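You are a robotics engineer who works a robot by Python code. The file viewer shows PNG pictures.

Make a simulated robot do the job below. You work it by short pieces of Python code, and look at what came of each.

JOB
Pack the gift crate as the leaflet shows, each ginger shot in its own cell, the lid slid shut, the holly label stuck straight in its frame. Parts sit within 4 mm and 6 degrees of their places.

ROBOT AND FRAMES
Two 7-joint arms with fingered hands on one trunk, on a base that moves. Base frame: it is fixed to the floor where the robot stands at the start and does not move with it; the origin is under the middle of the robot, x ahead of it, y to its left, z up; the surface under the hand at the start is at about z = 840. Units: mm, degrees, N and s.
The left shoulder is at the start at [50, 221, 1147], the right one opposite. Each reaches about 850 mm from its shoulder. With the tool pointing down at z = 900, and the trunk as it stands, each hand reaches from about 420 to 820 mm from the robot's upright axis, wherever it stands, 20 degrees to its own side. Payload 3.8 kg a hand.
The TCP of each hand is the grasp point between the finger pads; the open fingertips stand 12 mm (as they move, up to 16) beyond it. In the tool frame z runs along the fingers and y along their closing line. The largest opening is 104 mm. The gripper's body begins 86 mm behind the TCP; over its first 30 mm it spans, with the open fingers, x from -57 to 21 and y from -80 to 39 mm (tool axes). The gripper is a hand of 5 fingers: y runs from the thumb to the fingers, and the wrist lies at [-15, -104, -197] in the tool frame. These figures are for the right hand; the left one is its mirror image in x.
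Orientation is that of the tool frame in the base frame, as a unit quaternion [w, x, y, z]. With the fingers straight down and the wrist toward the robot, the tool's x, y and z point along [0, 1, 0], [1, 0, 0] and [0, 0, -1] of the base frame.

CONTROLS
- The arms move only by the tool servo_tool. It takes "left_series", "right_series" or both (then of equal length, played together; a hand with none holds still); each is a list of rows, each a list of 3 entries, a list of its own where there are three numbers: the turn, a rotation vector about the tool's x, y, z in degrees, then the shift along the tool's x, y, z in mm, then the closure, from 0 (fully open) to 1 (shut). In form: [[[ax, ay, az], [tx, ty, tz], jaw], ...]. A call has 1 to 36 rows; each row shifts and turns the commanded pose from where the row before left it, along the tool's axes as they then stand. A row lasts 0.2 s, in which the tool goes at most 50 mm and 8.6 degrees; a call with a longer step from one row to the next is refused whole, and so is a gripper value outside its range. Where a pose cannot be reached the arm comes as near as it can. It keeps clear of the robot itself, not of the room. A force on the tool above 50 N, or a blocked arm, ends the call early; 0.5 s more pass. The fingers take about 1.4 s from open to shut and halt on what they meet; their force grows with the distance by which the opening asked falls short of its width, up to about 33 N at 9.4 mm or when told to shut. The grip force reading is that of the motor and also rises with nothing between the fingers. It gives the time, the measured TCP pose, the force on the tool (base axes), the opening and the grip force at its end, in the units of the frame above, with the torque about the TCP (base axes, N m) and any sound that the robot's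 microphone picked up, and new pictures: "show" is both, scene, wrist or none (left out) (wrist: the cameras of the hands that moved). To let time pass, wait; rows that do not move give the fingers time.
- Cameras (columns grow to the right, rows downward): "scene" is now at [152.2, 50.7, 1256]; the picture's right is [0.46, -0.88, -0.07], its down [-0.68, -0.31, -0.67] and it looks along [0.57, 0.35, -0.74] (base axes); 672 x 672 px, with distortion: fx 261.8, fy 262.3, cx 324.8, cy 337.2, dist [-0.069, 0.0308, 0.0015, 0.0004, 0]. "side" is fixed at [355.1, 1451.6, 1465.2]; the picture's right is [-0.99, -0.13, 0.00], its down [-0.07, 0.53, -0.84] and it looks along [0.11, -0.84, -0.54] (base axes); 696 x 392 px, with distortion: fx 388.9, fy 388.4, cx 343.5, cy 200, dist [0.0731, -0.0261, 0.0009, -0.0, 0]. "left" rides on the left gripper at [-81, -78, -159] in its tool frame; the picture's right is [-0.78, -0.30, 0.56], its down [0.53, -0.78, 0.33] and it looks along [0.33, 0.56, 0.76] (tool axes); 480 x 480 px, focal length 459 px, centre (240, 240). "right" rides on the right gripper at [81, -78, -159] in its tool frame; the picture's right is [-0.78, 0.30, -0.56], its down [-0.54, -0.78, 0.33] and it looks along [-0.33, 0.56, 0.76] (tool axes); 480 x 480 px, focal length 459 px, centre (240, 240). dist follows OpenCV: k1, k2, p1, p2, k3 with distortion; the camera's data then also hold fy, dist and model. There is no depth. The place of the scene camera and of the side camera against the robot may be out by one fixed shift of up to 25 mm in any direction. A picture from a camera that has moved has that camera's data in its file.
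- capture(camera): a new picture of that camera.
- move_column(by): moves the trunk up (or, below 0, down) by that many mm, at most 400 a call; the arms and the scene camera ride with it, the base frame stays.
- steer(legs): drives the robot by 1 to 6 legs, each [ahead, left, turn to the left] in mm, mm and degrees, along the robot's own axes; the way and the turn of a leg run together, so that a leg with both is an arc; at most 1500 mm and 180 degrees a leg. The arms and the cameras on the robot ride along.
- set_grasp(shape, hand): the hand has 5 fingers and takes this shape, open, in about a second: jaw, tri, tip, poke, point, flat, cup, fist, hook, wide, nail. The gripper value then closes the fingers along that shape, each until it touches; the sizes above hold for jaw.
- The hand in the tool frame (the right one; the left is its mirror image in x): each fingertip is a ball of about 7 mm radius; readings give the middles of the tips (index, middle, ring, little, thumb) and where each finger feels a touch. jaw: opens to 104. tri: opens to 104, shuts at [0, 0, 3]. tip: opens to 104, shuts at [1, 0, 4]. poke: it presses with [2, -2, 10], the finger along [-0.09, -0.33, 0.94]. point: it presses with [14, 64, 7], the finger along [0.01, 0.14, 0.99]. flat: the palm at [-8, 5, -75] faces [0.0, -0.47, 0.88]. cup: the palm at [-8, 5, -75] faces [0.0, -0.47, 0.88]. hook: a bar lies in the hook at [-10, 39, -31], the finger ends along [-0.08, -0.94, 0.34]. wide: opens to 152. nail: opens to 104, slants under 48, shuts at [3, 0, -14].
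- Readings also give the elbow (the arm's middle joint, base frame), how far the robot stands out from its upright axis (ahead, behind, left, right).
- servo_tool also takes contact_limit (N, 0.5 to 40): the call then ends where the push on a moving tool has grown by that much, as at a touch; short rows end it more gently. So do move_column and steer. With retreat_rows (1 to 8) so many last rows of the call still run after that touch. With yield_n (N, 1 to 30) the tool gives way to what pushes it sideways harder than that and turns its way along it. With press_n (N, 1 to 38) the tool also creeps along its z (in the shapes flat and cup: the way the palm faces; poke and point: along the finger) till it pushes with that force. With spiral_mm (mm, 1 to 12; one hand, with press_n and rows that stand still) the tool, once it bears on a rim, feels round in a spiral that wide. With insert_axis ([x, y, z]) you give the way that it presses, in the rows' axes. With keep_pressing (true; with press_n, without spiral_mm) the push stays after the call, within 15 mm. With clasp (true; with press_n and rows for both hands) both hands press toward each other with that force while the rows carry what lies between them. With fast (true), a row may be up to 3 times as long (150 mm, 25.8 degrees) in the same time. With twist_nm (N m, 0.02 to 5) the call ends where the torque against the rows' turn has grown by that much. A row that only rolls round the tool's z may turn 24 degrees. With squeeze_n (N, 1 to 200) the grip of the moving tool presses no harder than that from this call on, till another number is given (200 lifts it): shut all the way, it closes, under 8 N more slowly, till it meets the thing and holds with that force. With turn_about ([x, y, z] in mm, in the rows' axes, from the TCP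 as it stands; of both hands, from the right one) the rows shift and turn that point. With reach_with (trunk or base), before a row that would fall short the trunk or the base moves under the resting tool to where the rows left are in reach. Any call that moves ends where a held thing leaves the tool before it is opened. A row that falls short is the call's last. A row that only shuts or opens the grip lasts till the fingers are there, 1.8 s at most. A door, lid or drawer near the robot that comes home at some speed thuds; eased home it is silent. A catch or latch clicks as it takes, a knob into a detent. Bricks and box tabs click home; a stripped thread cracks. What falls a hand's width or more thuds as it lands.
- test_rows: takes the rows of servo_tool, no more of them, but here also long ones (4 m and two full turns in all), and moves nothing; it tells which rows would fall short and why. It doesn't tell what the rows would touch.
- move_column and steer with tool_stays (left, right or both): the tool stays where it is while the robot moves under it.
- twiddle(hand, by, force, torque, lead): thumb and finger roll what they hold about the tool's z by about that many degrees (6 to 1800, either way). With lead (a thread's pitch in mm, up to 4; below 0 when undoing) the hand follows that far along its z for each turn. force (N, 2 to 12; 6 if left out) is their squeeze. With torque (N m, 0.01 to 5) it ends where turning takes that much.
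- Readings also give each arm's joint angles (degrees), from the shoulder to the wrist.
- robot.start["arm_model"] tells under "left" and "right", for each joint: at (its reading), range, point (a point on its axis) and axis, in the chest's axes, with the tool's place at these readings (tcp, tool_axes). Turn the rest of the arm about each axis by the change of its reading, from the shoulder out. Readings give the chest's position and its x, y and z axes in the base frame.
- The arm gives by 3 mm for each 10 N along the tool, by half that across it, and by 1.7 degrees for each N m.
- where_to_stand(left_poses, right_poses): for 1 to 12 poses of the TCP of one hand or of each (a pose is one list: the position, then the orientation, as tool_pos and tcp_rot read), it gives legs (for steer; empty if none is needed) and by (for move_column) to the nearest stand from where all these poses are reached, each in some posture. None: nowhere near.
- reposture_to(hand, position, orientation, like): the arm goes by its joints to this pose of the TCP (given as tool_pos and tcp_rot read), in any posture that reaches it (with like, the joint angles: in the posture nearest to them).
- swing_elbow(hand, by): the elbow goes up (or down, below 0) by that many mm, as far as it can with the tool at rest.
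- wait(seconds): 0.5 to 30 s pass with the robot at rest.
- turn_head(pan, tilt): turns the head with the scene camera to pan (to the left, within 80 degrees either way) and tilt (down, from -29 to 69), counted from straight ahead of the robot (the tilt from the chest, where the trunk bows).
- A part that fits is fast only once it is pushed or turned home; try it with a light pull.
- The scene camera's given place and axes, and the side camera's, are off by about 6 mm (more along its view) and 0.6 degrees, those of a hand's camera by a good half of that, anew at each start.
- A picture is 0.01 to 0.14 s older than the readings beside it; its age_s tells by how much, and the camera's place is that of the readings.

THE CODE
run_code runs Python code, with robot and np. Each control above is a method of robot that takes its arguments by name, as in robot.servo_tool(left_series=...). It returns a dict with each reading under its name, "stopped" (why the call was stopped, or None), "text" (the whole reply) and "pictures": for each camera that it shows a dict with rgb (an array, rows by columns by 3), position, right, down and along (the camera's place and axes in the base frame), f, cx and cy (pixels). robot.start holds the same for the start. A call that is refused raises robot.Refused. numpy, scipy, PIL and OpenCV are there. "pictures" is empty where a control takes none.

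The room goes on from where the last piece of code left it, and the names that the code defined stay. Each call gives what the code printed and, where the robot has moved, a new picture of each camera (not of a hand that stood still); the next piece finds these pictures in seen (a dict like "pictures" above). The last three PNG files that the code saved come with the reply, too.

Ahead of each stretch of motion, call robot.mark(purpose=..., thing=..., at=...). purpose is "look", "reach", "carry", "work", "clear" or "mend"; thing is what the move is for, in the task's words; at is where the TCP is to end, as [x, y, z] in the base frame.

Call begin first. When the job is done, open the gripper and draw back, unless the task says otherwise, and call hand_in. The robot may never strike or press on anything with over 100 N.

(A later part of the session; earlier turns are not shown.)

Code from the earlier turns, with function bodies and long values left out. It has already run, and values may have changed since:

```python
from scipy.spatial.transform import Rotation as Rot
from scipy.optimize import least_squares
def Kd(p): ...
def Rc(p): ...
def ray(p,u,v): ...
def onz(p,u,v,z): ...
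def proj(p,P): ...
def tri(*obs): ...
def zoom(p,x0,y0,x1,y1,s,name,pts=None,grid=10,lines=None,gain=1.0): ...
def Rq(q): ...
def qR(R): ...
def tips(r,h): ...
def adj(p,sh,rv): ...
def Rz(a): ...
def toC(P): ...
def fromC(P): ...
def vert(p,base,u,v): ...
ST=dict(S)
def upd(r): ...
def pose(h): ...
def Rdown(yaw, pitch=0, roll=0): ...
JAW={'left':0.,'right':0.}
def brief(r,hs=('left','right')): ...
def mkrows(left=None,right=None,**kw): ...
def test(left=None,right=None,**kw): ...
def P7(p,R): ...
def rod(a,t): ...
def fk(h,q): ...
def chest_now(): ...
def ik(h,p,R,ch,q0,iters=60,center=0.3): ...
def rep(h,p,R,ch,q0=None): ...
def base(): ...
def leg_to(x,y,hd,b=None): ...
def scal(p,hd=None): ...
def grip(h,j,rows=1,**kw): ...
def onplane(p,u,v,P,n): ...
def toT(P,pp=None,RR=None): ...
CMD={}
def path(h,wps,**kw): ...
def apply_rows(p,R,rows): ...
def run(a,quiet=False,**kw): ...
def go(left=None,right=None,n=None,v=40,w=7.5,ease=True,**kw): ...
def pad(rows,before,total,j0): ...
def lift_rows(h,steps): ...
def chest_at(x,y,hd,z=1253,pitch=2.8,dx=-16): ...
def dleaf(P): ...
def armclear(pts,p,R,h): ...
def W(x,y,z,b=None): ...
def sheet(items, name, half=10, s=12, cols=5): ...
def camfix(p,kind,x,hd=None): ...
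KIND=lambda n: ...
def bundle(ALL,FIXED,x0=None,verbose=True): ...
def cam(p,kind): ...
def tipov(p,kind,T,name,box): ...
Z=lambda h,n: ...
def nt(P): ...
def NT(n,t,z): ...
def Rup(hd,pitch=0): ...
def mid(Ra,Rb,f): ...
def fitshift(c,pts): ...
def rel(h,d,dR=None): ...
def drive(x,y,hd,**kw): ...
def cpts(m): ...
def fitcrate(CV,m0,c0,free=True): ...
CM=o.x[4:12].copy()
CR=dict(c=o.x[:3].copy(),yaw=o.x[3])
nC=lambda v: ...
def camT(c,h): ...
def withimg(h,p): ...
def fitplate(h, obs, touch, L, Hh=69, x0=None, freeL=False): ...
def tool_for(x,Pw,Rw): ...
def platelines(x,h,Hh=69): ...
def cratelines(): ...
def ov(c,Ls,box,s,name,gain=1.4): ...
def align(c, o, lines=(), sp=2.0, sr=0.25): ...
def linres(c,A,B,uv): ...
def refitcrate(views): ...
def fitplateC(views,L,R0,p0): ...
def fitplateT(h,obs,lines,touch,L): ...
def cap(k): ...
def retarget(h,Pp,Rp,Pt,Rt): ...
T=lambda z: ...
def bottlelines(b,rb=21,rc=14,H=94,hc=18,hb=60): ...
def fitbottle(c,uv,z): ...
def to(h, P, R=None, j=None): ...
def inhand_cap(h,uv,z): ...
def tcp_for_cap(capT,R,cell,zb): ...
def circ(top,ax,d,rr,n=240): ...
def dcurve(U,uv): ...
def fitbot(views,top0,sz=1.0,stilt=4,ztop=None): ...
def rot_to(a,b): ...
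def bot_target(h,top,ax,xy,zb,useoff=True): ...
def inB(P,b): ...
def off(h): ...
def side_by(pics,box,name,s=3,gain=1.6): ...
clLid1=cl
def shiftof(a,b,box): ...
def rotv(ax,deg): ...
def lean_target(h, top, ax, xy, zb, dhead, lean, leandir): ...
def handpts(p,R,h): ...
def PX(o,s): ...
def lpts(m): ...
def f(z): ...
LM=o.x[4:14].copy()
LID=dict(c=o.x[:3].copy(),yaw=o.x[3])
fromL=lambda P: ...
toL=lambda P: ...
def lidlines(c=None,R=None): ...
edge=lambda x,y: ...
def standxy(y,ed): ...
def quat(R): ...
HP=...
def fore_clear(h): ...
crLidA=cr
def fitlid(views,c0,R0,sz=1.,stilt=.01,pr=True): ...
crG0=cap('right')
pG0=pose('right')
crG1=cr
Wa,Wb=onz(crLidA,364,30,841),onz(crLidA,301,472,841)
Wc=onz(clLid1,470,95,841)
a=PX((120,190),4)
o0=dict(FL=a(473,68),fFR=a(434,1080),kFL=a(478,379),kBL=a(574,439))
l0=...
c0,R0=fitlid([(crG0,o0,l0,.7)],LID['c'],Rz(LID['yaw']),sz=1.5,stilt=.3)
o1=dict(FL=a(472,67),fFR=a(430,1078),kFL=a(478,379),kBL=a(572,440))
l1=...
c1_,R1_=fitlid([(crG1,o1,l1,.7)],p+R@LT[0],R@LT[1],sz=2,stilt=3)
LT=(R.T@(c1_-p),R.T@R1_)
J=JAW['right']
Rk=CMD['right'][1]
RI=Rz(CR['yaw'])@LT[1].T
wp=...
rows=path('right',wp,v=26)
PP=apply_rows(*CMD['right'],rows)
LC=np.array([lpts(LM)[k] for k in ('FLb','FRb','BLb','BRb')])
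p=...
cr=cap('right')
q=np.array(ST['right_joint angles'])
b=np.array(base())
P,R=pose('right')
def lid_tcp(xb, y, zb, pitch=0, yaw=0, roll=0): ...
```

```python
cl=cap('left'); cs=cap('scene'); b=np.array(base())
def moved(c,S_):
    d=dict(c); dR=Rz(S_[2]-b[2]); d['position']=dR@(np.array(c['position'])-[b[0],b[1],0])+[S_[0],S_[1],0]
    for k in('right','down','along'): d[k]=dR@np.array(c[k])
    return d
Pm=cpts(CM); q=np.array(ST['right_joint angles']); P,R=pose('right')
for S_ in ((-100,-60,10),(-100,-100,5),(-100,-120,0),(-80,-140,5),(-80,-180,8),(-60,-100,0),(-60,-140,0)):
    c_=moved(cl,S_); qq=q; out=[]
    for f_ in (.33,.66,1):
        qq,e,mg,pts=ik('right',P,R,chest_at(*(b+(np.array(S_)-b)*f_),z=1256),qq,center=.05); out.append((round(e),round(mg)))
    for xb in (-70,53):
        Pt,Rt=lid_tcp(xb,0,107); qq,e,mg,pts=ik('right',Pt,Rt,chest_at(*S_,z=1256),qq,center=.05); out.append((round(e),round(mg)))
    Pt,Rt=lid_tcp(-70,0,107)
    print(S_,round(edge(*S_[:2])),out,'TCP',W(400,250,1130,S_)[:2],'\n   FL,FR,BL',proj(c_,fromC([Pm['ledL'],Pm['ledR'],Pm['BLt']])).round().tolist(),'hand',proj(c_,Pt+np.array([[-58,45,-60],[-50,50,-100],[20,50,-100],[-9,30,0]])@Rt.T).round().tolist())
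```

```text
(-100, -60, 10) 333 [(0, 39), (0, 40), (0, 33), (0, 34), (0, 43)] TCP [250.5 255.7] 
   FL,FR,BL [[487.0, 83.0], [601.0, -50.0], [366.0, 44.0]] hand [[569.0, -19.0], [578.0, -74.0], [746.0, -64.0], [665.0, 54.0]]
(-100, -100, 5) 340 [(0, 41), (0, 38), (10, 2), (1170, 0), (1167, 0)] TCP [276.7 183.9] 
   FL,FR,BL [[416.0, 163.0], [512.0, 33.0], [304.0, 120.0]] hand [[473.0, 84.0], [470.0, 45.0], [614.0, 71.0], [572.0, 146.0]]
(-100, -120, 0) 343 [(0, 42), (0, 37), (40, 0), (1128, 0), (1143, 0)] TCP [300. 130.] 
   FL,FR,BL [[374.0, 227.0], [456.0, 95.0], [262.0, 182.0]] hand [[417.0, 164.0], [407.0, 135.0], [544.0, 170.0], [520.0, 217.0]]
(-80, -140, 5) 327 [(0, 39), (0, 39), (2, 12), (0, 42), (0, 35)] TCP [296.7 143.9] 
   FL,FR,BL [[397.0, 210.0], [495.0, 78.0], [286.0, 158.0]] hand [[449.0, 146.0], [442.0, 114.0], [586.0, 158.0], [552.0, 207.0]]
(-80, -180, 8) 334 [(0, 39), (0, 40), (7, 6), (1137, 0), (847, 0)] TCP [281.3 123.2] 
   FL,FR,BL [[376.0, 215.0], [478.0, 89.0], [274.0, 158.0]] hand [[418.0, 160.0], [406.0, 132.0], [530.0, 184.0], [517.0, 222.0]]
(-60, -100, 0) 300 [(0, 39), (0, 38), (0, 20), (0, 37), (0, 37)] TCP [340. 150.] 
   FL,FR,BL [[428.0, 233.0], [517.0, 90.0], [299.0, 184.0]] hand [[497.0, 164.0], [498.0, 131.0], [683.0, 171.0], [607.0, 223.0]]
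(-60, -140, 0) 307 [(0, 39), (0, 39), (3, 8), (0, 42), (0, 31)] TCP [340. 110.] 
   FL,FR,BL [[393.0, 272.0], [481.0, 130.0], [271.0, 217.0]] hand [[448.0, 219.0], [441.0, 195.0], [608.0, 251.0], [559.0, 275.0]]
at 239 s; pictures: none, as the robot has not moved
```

```python
r=drive(-58,-92,1,tool_stays='right')
cl=cap('left'); cs=cap('scene'); cr=cap('right'); print(ST['right_touch'])
side_by([crG1,cr],(120,180,400,480),'a.png',s=2.5,gain=1.6)
```

```text
t 247.5 stopped None base [-61.0, -91.3, 1.9] chest [-76.8, -91.9, 1253.9]
left [332.5, 170.8, 1128.7] yaw -18.7 z [0.082, -0.025, -0.996] F [0.1, 0.3, 0.5] w 40.9 g 0.1 q [13.0, 72.2, 8.4, 136.0, 73.4, -77.5, 23.9] el [-8.4, 409.8, 1172.6]
right [517.0, -16.2, 1030.3] yaw 101.2 z [0.014, 0.06, -0.998] F [-0.3, -0.4, 0.3] w 23.3 g 10.6 q [79.8, 0.2, -58.9, 35.6, 94.4, -80.9, -70.9] el [255.8, -279.5, 1203.7]
   right_touch [[9.3, 17.4, 4.3], [-4.5, 15.3, 0.9], None, None, [-0.8, -14.2, 2.8]]
[[9.3, 17.4, 4.3], [-4.5, 15.3, 0.9], None, None, [-0.8, -14.2, 2.8]]
at 248 s; pictures: scene, right, left, side, a.png
```

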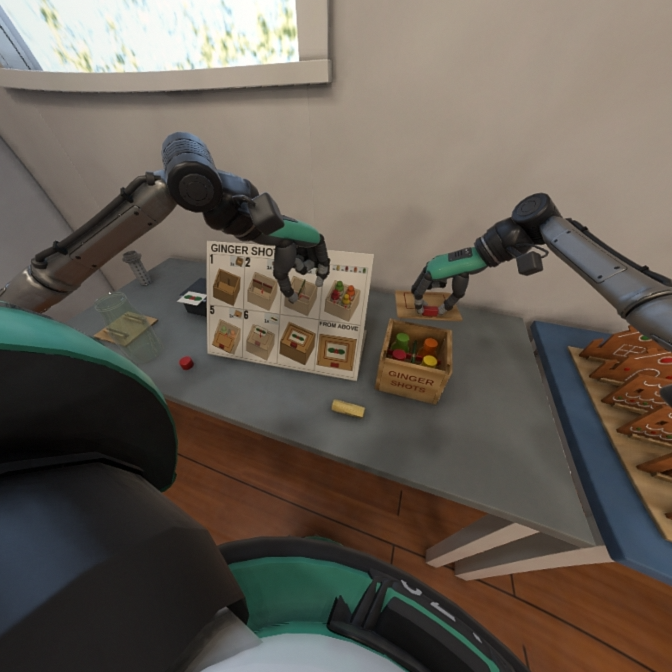

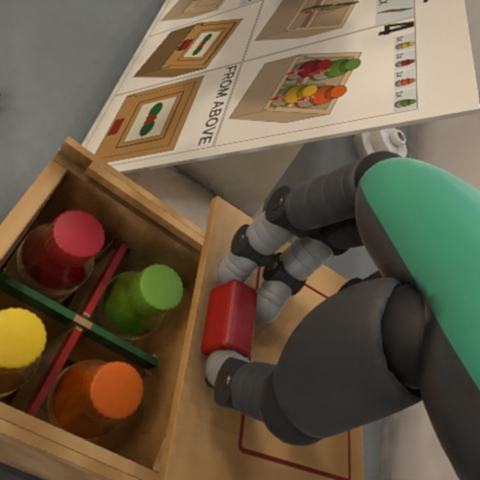

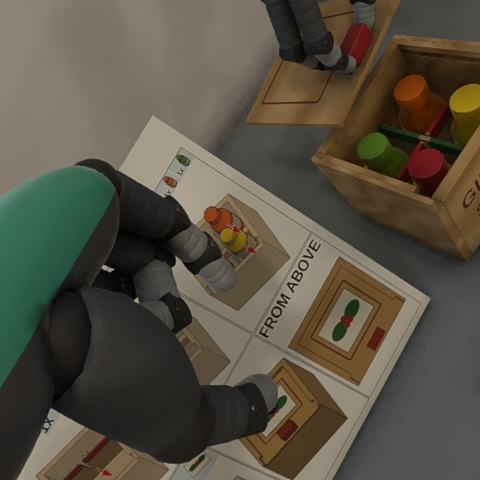

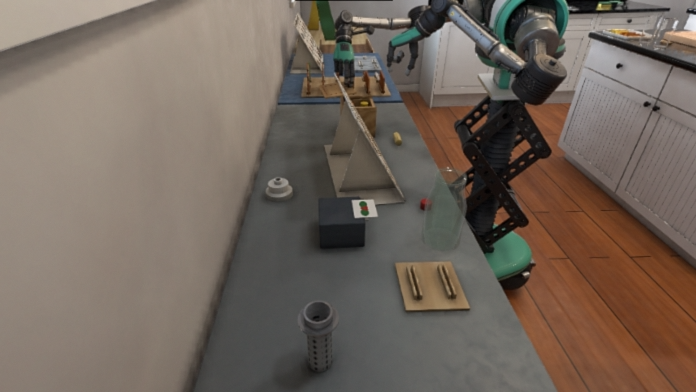

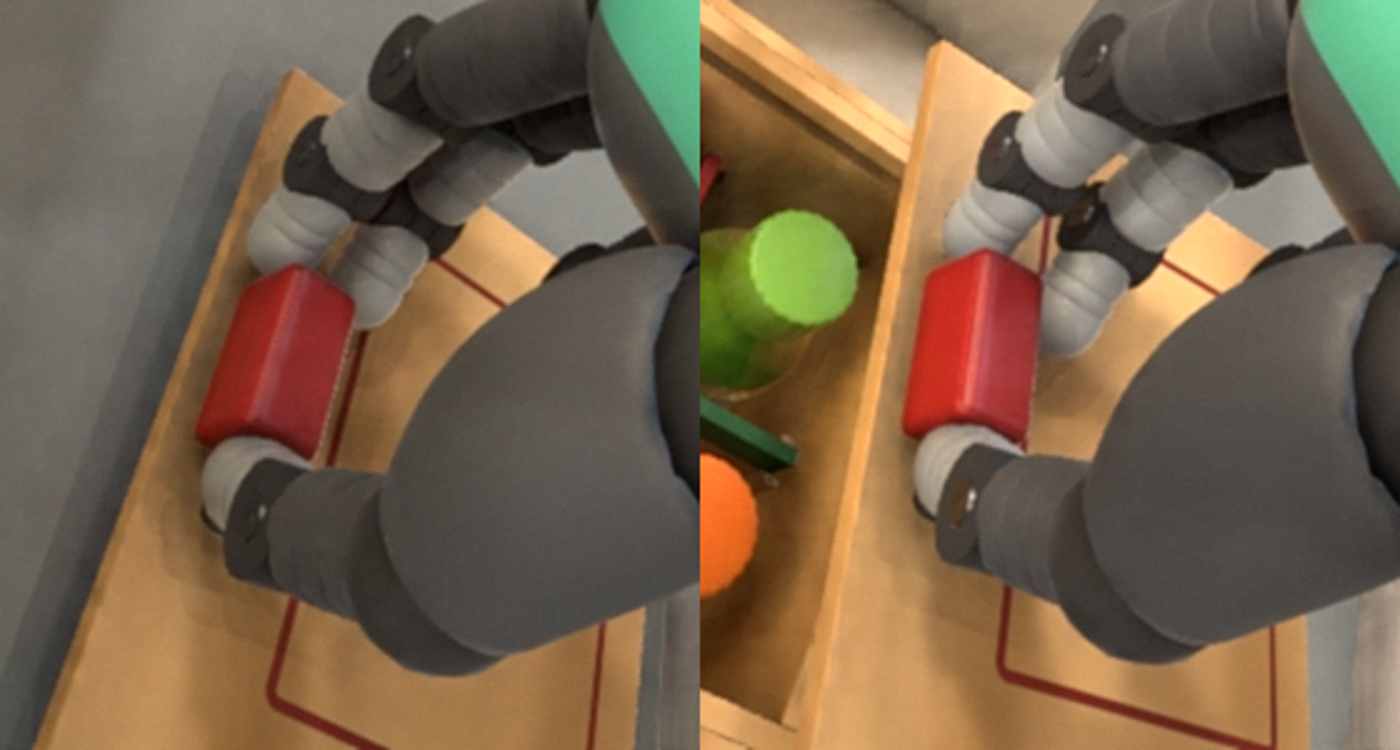

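```python
print(ST['right_fingertips']); crG2=cr; clG5=cl; csG5=cs
zoom(cr,120,180,400,480,4,'a.png',gain=1.8); zoom(cl,235,0,480,270,4,'b.png',gain=1.8); zoom(cs,365,265,480,410,8,'c.png',gain=1.3,grid=5)
```

```text
[[9.4, 22.6, 4.1], [-10.1, 15.0, 3.0], [-25.0, -5.1, -65.1], [-37.2, -5.7, -70.2], [-1.3, -18.7, 2.3]]
at 248 s; pictures: a.png, b.png, c.png
```

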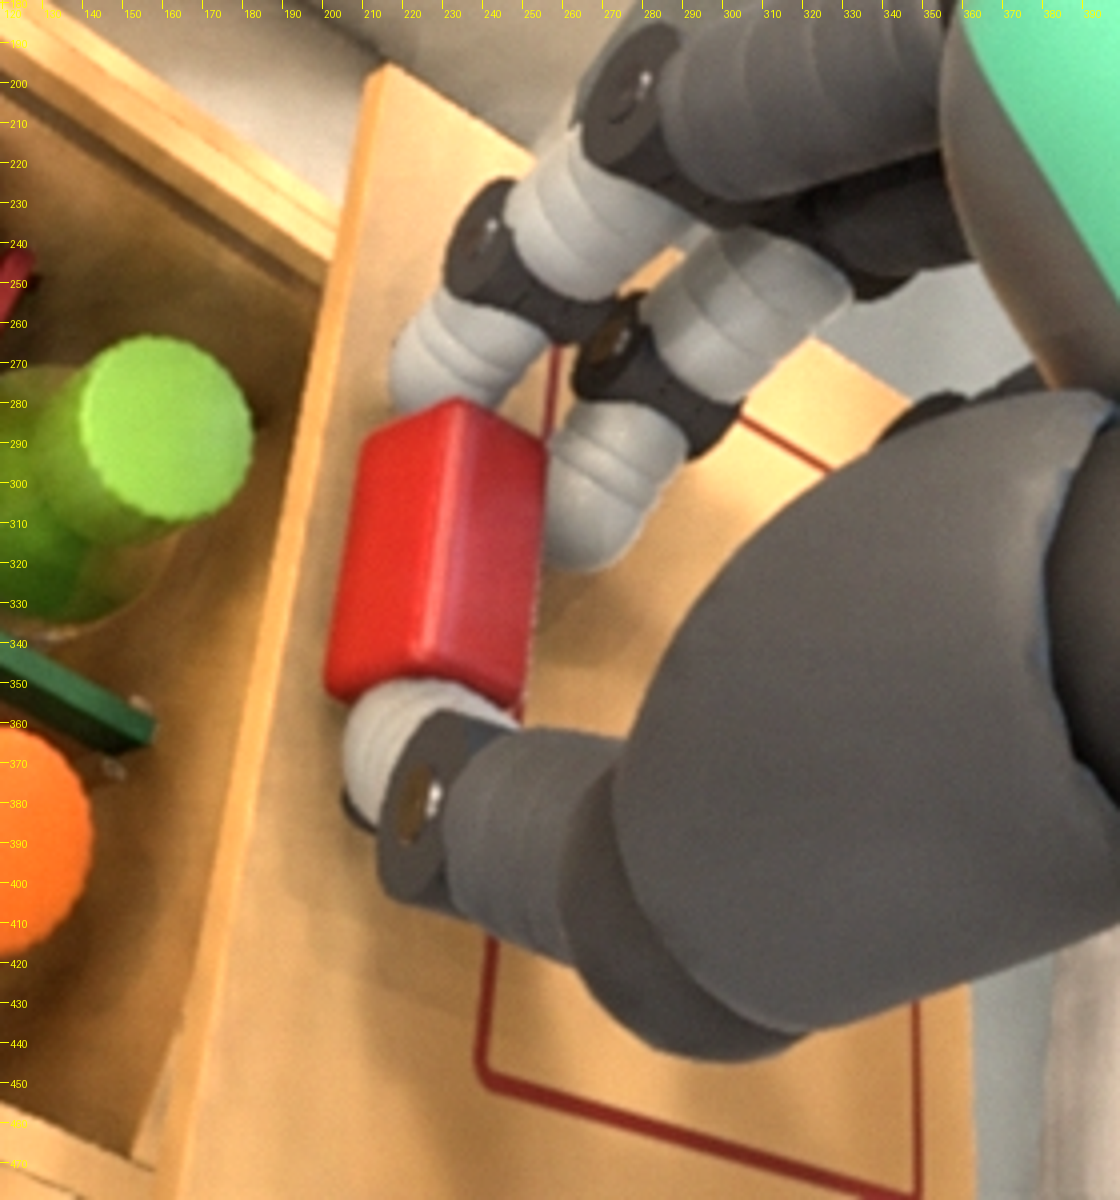

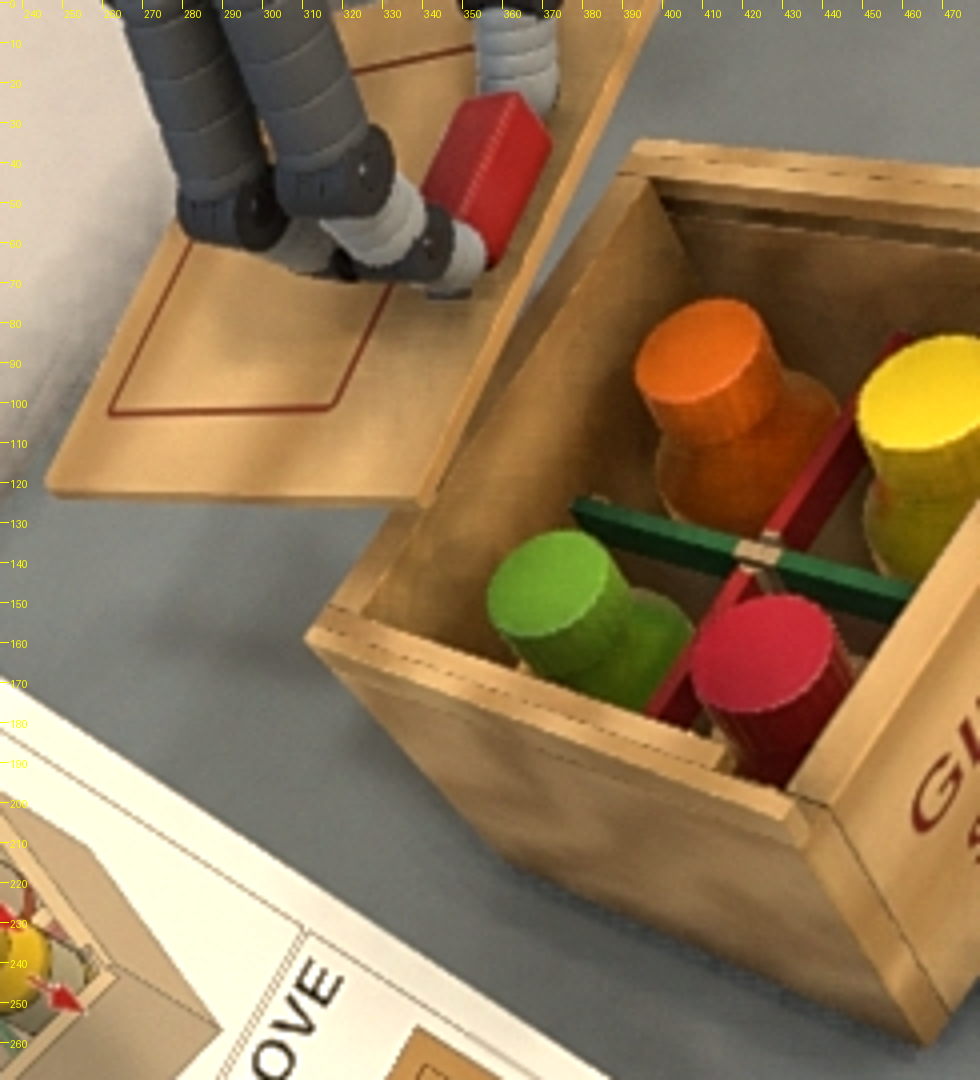

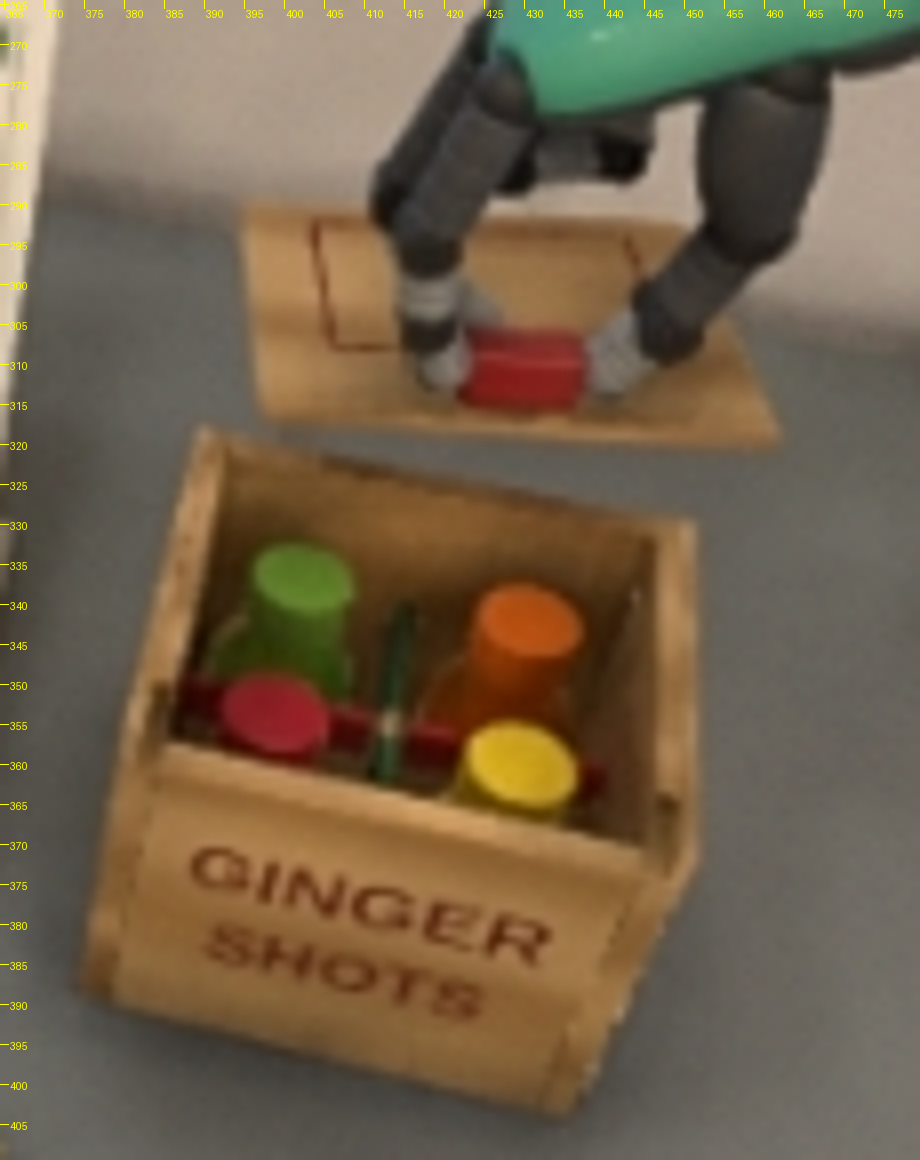

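```python
zoom(cr,0,125,220,480,3,'a.png',gain=1.6)
a=PX((120,180),4); b=PX((235,0),4); c=PX((365,265),8)
pLc=dict(BLt=b(304,639),BRt=b(637,140),iBRt=b(650,177),iBLt=b(363,613),FLt=b(779,840),FLb=b(925,1050),lipL=b(725,746),iFLl=b(790,793))
ptsS=dict(BLt=c(199,426),BRt=c(697,521),FRt=c(699,852),FRb=c(573,1117),FLb=c(79,990))
cL,cS=refitcrate([(cl,pLc,[],2,.3),(cs,ptsS,[],3,.3)])
oR=dict(FL=a(388,62),fFR=a(479,1075),fBR=a(919,1205),kFL=a(458,394),kBL=a(549,440))
lR=[('FL','FR',a(184,1190)),('FL','BL',a(820,340)),('FL','BL',a(906,400)),('fFL','fBL',a(745,420)),('fFL','fBL',a(828,468)),('fFL','fFR',a(557,352)),('fFL','fFR',a(492,945)),('fBL','fBR',a(916,1010)),('BL','BR',a(971,990)),('BL','BR',a(977,1190))]
oL=dict(BL=b(45,484),FL=b(418,495),fBL=b(110,413),fFL=b(333,407)); lL=[('FL','FR',b(646,3)),('BL','BR',b(176,222)),('fFR','fBR',b(355,72)),('fFR','fBR',b(470,47))]
oS=dict(BL=c(239,204),FL=c(262,412),FR=c(780,433),fBL=c(315,222),fFL=c(333,346))
p,R=pose('right'); c0,R0=p+R@LT[0],Rz(10)@R@LT[1]
cA,RA=fitlid([(cr,oR,lR,.7)],c0,R0,sz=5,stilt=5); print(toC(cA),Rot.from_matrix(RA).as_euler('ZYX',degrees=True))
cB,RB=fitlid([(cL,oL,lL,.6),(cS,oS,[],.5)],c0,R0,sz=5,stilt=5); print(toC(cB),Rot.from_matrix(RB).as_euler('ZYX',degrees=True))
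```

```text
crate [478.2 -11.6  10.7] cams [[0.06, -0.09, 0.56, -0.2, 0.02, 0.17], [-0.12, 0.21, -0.64, -0.09, -0.06, 0.03]] res [-0.1  0.1  0.6 -0.3  0.3  0.6 -1.4  0.6  0.2 -7.2  0.1  0.5  0.8 -0.2 -2.2  0.2  0.  -0.   0.3 -0.7  0.1  0.6  0.5  0.1 -0.1  0.1  0.1 -0.5 -0.5 -0.  -0.1
  0.5 -0.   0.1 -0.2 -0.3 -0.2  0.1]
lid fit [-4.46, 5.94, -5.64, -4.13, 4.26, -1.03] res [ 0.6 -0.3  0.2  0.1  0.3 -0.3 -0.8 -0.6  0.3  1.4 -0.4 -0.9  0.2  0.5 -0.1 -0.4  0.5  0.1 -0.3 -0.  -1.1 -0.8  0.9]
[ 79.4  -2.1 170.7] [20.5  5.6 -2.2]
lid fit [-6.21, 6.37, -5.52, -4.13, 4.49, -1.6] res [-0.3  0.9 -0.4 -0.2  0.3  0.4  0.9  0.6 -0.4  0.8 -0.4 -0.   1.9 -0.4  0.5 -2.   0.2  0.2  0.   0.3 -0.2 -0.3 -1.1 -0.8  0.9]
[ 77.8  -1.4 170.9] [19.9  5.8 -2.1]
at 248 s; pictures: a.png
```

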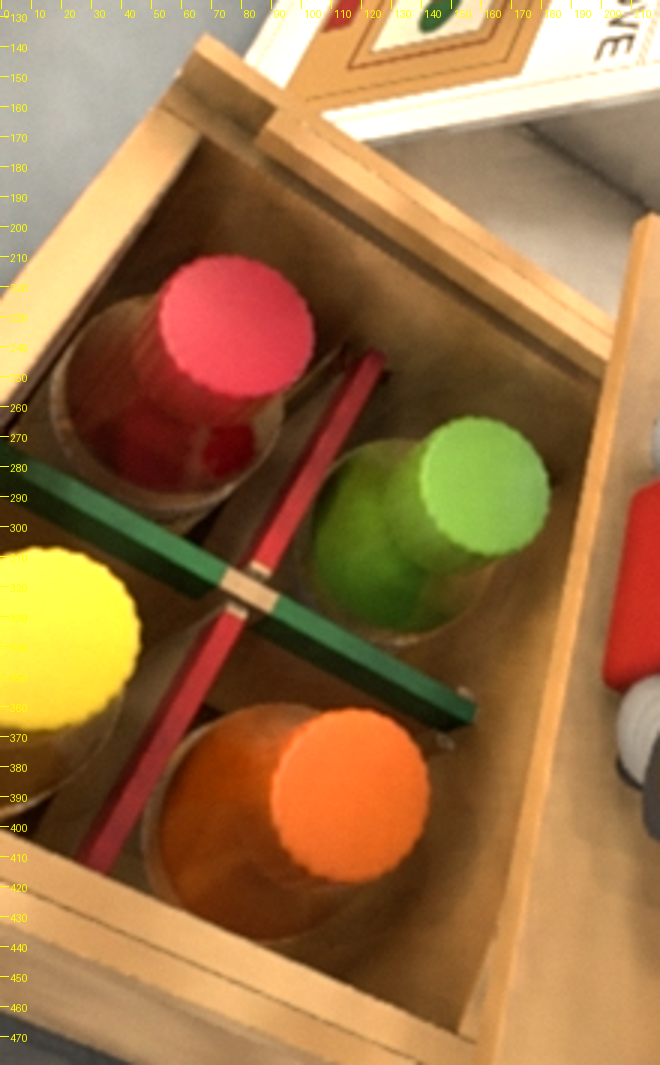

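```python
cM,RM=(cA+cB)/2,mid(RA,RB,.5); LT=(R.T@(cM-p),R.T@RM)
LTcam=(camT(cr,'right'),R.T@(cA-p),R.T@RA)
J=JAW['right']
P1,R1=lid_tcp(40,0,150,pitch=2); P2,R2=lid_tcp(-57,0,127,pitch=2)
robot.mark(purpose='carry',thing='lid',at=lid_tcp(-57,0,106.5,pitch=2)[0].tolist())
r=go(right=[(P1,R1,J),(P2,R2,J)],v=24,w=3)
cl=cap('left'); cs=cap('scene'); cr=cap('right'); print(ST['right_fingertips'])
def lid_now():
    p,R=pose('right'); return p+R@LT[0],R@LT[1]
ov(cL|{'rgb':cl['rgb']},cratelines()+lidlines(*lid_now()),(300,20,480,330),4,'a.png',gain=1.7)
side_by([crG2,cr],(120,130,480,480),'b.png',s=2,gain=1.6)
ov(cS|{'rgb':cs['rgb']},cratelines()+lidlines(*lid_now()),(355,290,490,440),7,'c.png',gain=1.3)
```

```text
t 250.5 stopped None base [-61.0, -91.3, 1.9] chest [-77.2, -91.8, 1254.1]
right [325.4, -44.3, 991.1] yaw 91.9 z [0.078, 0.107, -0.991] F [0.2, -0.2, -0.7] w 23.0 g 11.1 q [55.2, 36.3, -62.1, 113.0, 77.8, -63.0, -27.1] el [180.6, -454.3, 1109.1]
   right_touch [[8.9, 17.1, 4.0], [-4.0, 16.1, 0.7], None, None, [1.1, -13.8, 3.5]]
   right joints allow a turn about the tool's z of [110.0, -160.0]
[[9.4, 22.6, 4.1], [-9.1, 13.8, 3.1], [-25.0, -5.1, -65.1], [-37.2, -5.7, -70.2], [1.3, -18.5, 3.1]]
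at 251 s; pictures: scene, right, side, a.png, b.png, c.png
```

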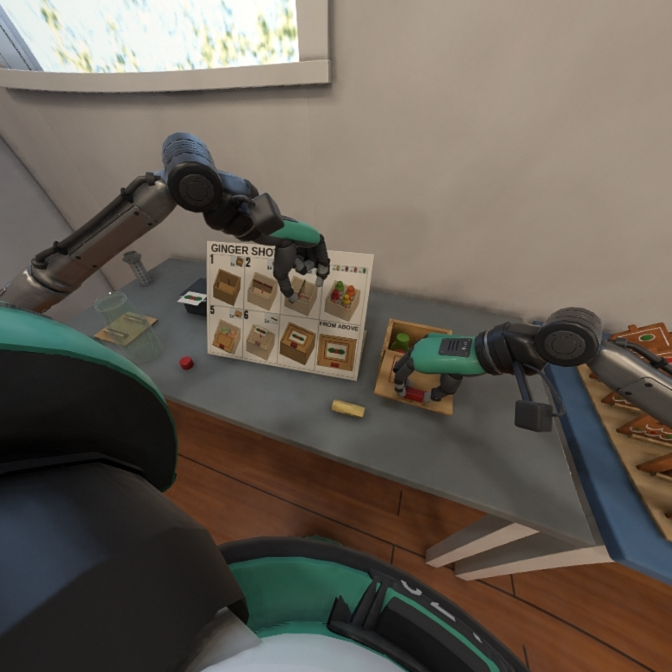

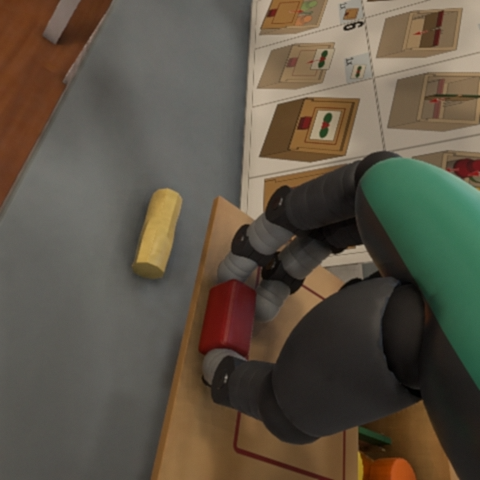

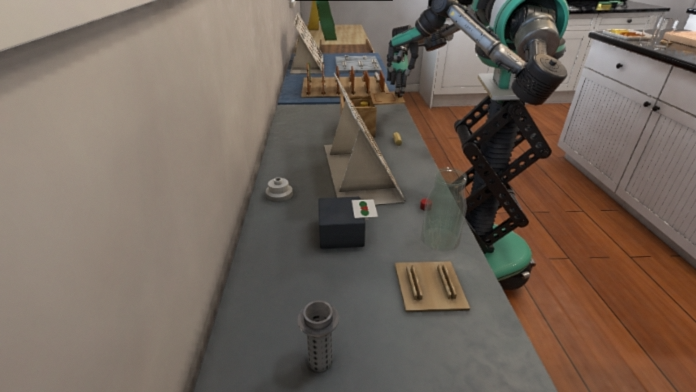

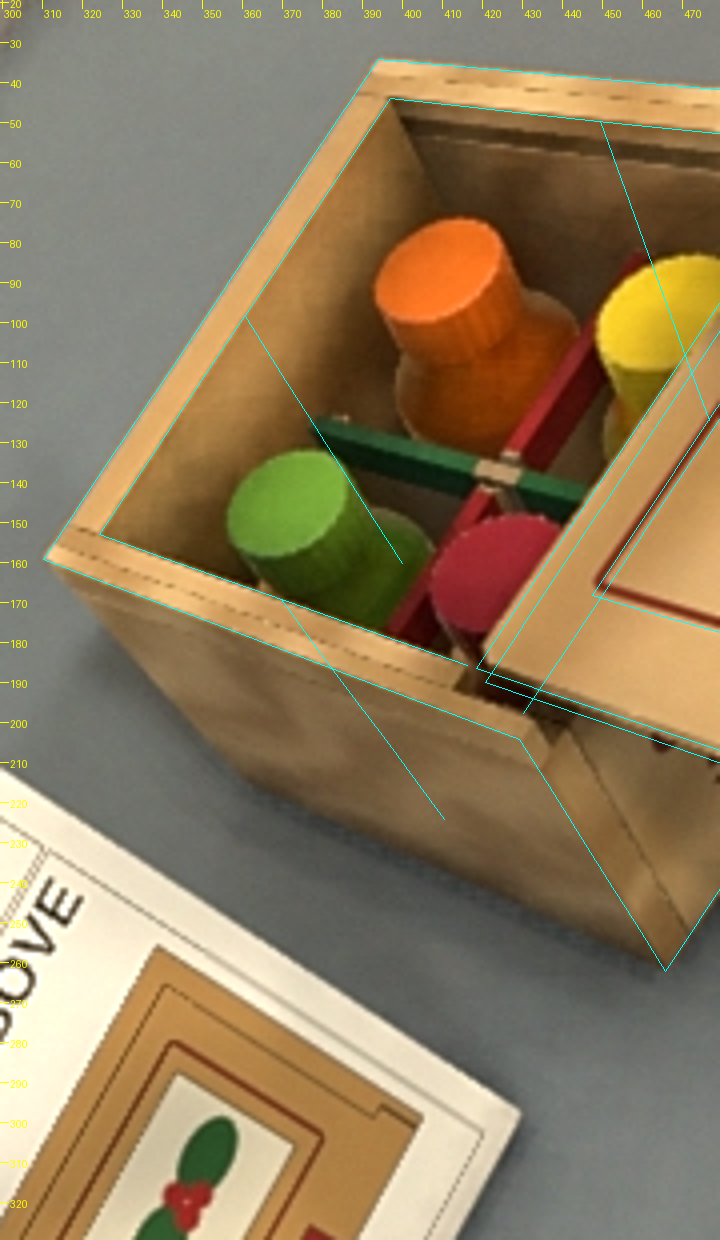

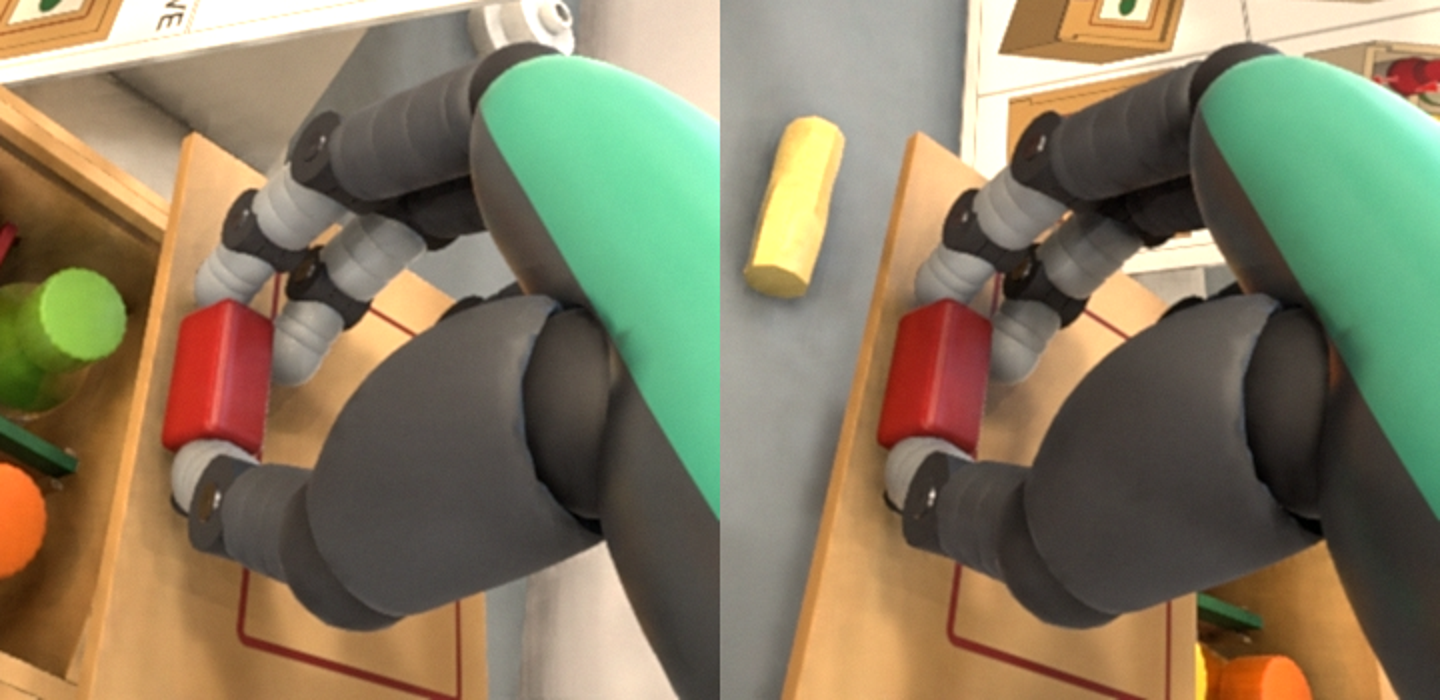

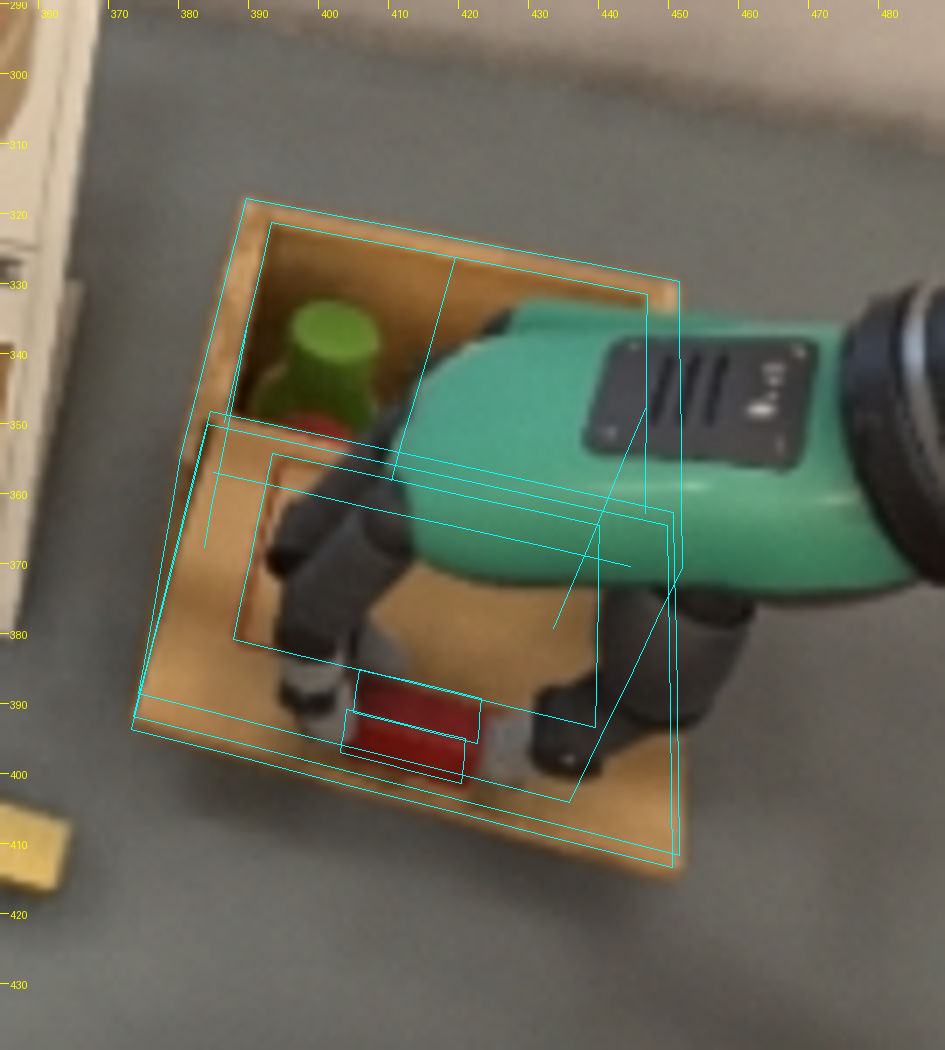

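```python
zoom(cl,385,85,480,225,8,'a.png',gain=1.7,grid=5); zoom(cr,140,180,400,480,4,'b.png',gain=1.8); zoom(cs,368,312,460,422,10,'c.png',gain=1.4,grid=5)
print(shiftof(clG5,cl,(305,30,420,200)),shiftof(csG5,cs,(325,395,370,422)))
```

```text
([0.08, -0.07], 0.713) ([-0.03, 0.03], 0.99)
at 251 s; pictures: a.png, b.png, c.png
```

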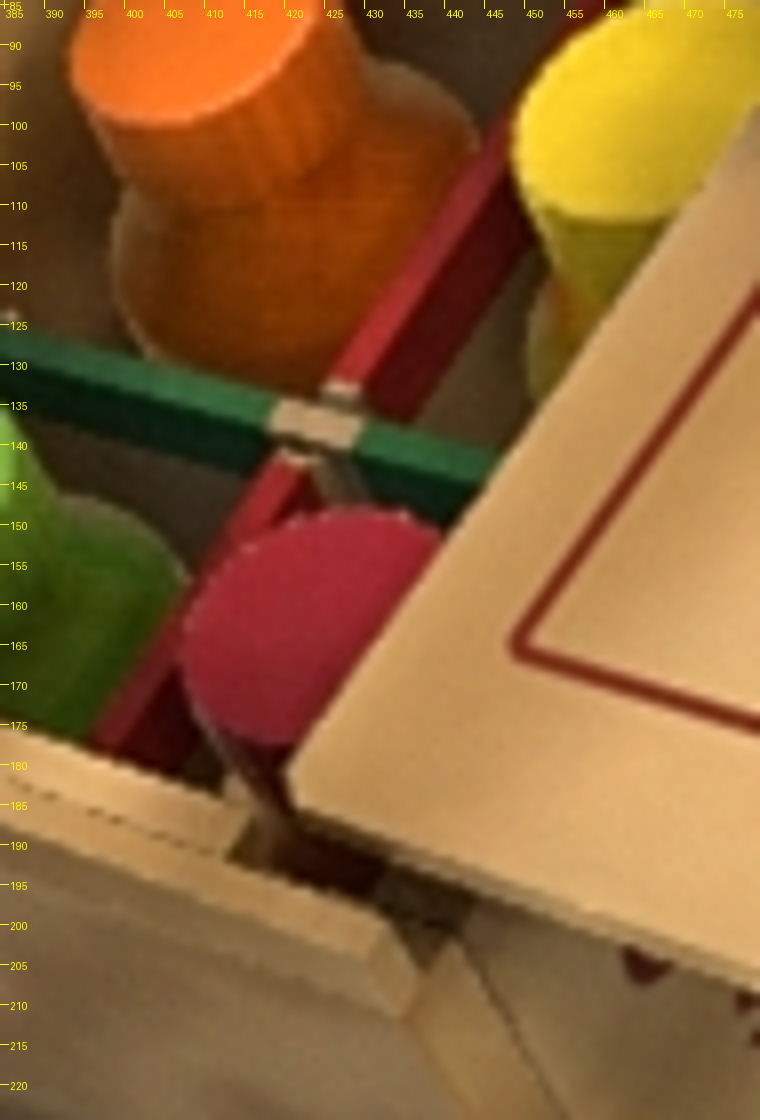

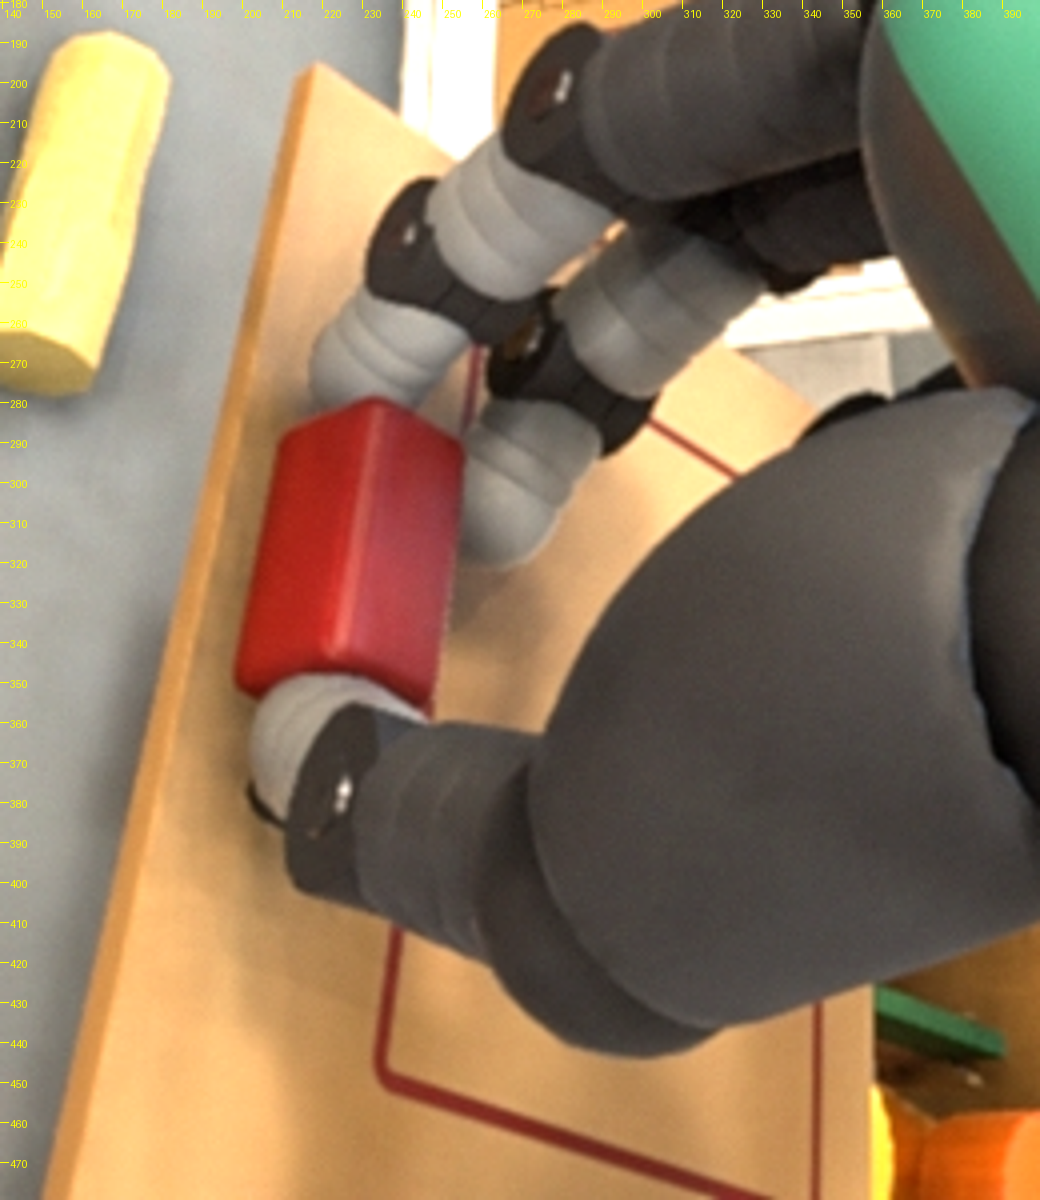

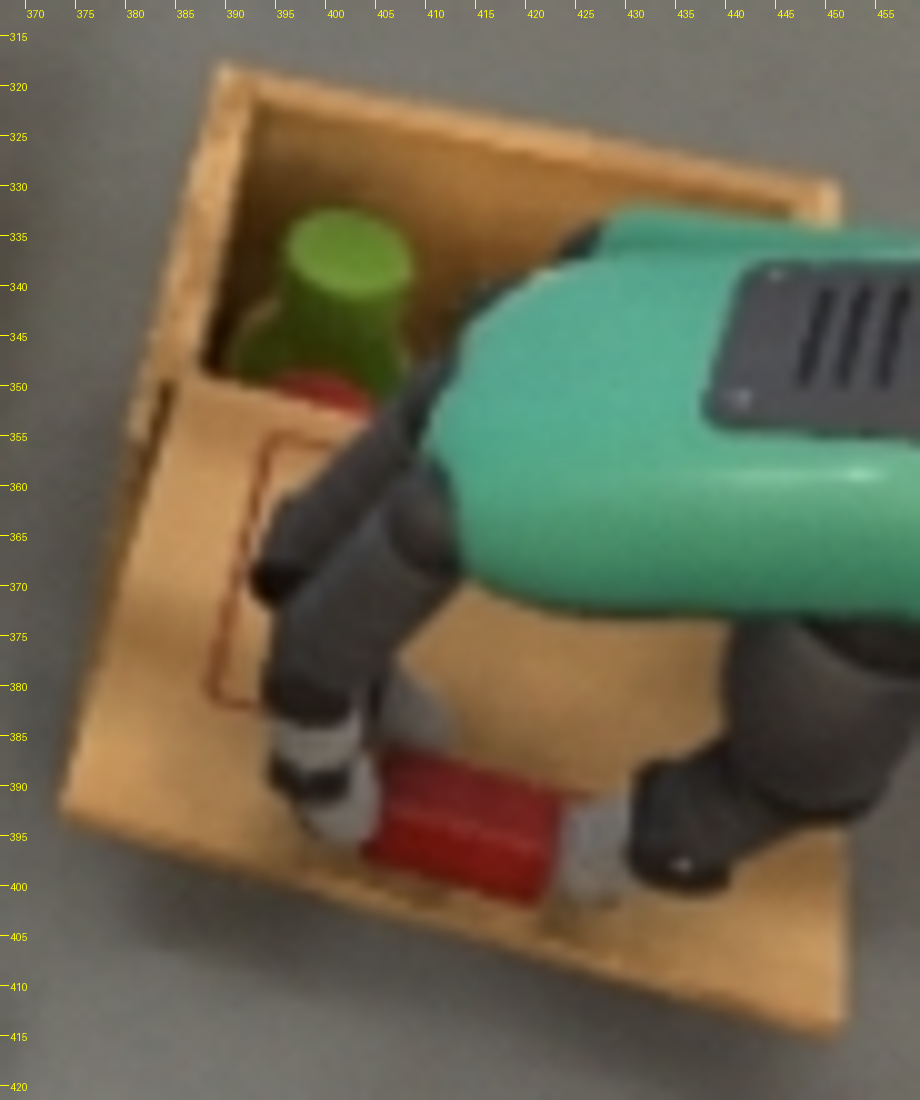

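```python
def fitlid2(fixed,hand,c0,R0):
    P=lpts(LM)
    def ps(z): return c0+z[:3],Rot.from_rotvec(np.radians(z[3:6])).as_matrix()@R0
    def f(z):
        c,R=ps(z); e=[]; Wp=lambda k:c+R@np.array(P[k])
        for cc,o,lines,s in fixed+[(adj(hand[0],z[6:9],z[9:12]),)+hand[1:]]:
            if o: e+=list(((proj(cc,[Wp(k) for k in o])-np.array(list(o.values())))/s).ravel())
            e+=[linres(cc,Wp(a_),Wp(b_),uv)/s for a_,b_,uv in lines]
        return np.r_[e,z[6:9]/1.5,z[9:12]/.25]
    o=least_squares(f,np.zeros(12),loss='soft_l1'); c,R=ps(o.x)
    print('fit',np.round(o.x,2).tolist(),'res',o.fun); lidrep(c,R); return c,R
def lidrep(c,R):
    P=lpts(LM); print('ypr',np.round(Rot.from_matrix(Rz(-CR['yaw'])@R).as_euler('ZYX',degrees=True),2).tolist(),{k:toC(c+R@np.array(P[k])).round(1).tolist() for k in ('BLb','BRb','FLb','FRb')})
a=PX((385,85),8); b=PX((140,180),4); c=PX((368,312),10)
oL=dict(fBL=a(514,651)); lL=[('BL','BR',a(300,748)),('BL','BR',a(500,462)),('BL','BR',a(752,108)),('fBL','fBR',a(755,295)),('fBL','fFL',a(755,726)),('BL','FL',a(400,847)),('BL','FL',a(755,974)),('BLb','FLb',a(755,992))]
oR=dict(FL=b(317,61),fFR=b(380,1075),kFL=b(378,394),kBL=b(468,443))
lR=[('FL','FR',b(71,1190)),('FL','BL',b(727,345)),('FL','BL',b(822,408)),('fFL','fBL',b(655,423)),('fFL','fBL',b(735,476)),('fFL','fFR',b(476,352)),('fFL','fFR',b(396,935)),('fFR','fBR',b(735,1195)),('fBL','fBR',b(818,1010)),('fBL','fBR',b(815,1190)),('BL','BR',b(873,990)),('BL','BR',b(869,1190))]
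oS=dict(FL=c(59,800),FR=c(848,1020),fBL=c(272,437),fFL=c(214,699)); lS=[('BL','FL',c(170,405)),('BR','FR',c(850,840))]
cN,RN=fitlid2([(cL,oL,lL,.4),(cS,oS,lS,.5)],(cr,oR,lR,.7),*lid_now())
p,R=pose('right'); LT=(R.T@(cN-p),R.T@RN)
ov(cL|{'rgb':cl['rgb']},cratelines()+lidlines(cN,RN),(385,125,480,225),9,'a.png',gain=1.7)
```

```text
fit [0.83, -1.12, -1.29, 0.45, 0.35, -1.19, 0.71, -0.02, -0.66, -0.16, 0.08, -0.28] res [-2.6  0.6 -1.1 -1.1 -0.  -0.3 -0.9  2.4  2.7  0.8  0.9 -0.8 -2.  -1.8 -0.3 -1.7 -1.1 -1.7  0.5 -2.1  0.8  0.  -1.2 -0.1 -1.6 -0.8 -0.5  1.2  0.7 -0.2 -1.2
  0.   0.5  0.3  0.   0.5  0.   0.3 -0.2  1.5  0.5 -0.  -0.4 -0.7  0.3 -1.1]
ypr [-1.1, 2.36, 0.61] {'BLb': [-52.9, 63.4, 126.1], 'BRb': [-55.5, -68.2, 124.7], 'FLb': [-169.2, 65.6, 130.9], 'FRb': [-171.8, -66.0, 129.4]}
at 251 s; pictures: a.png
```

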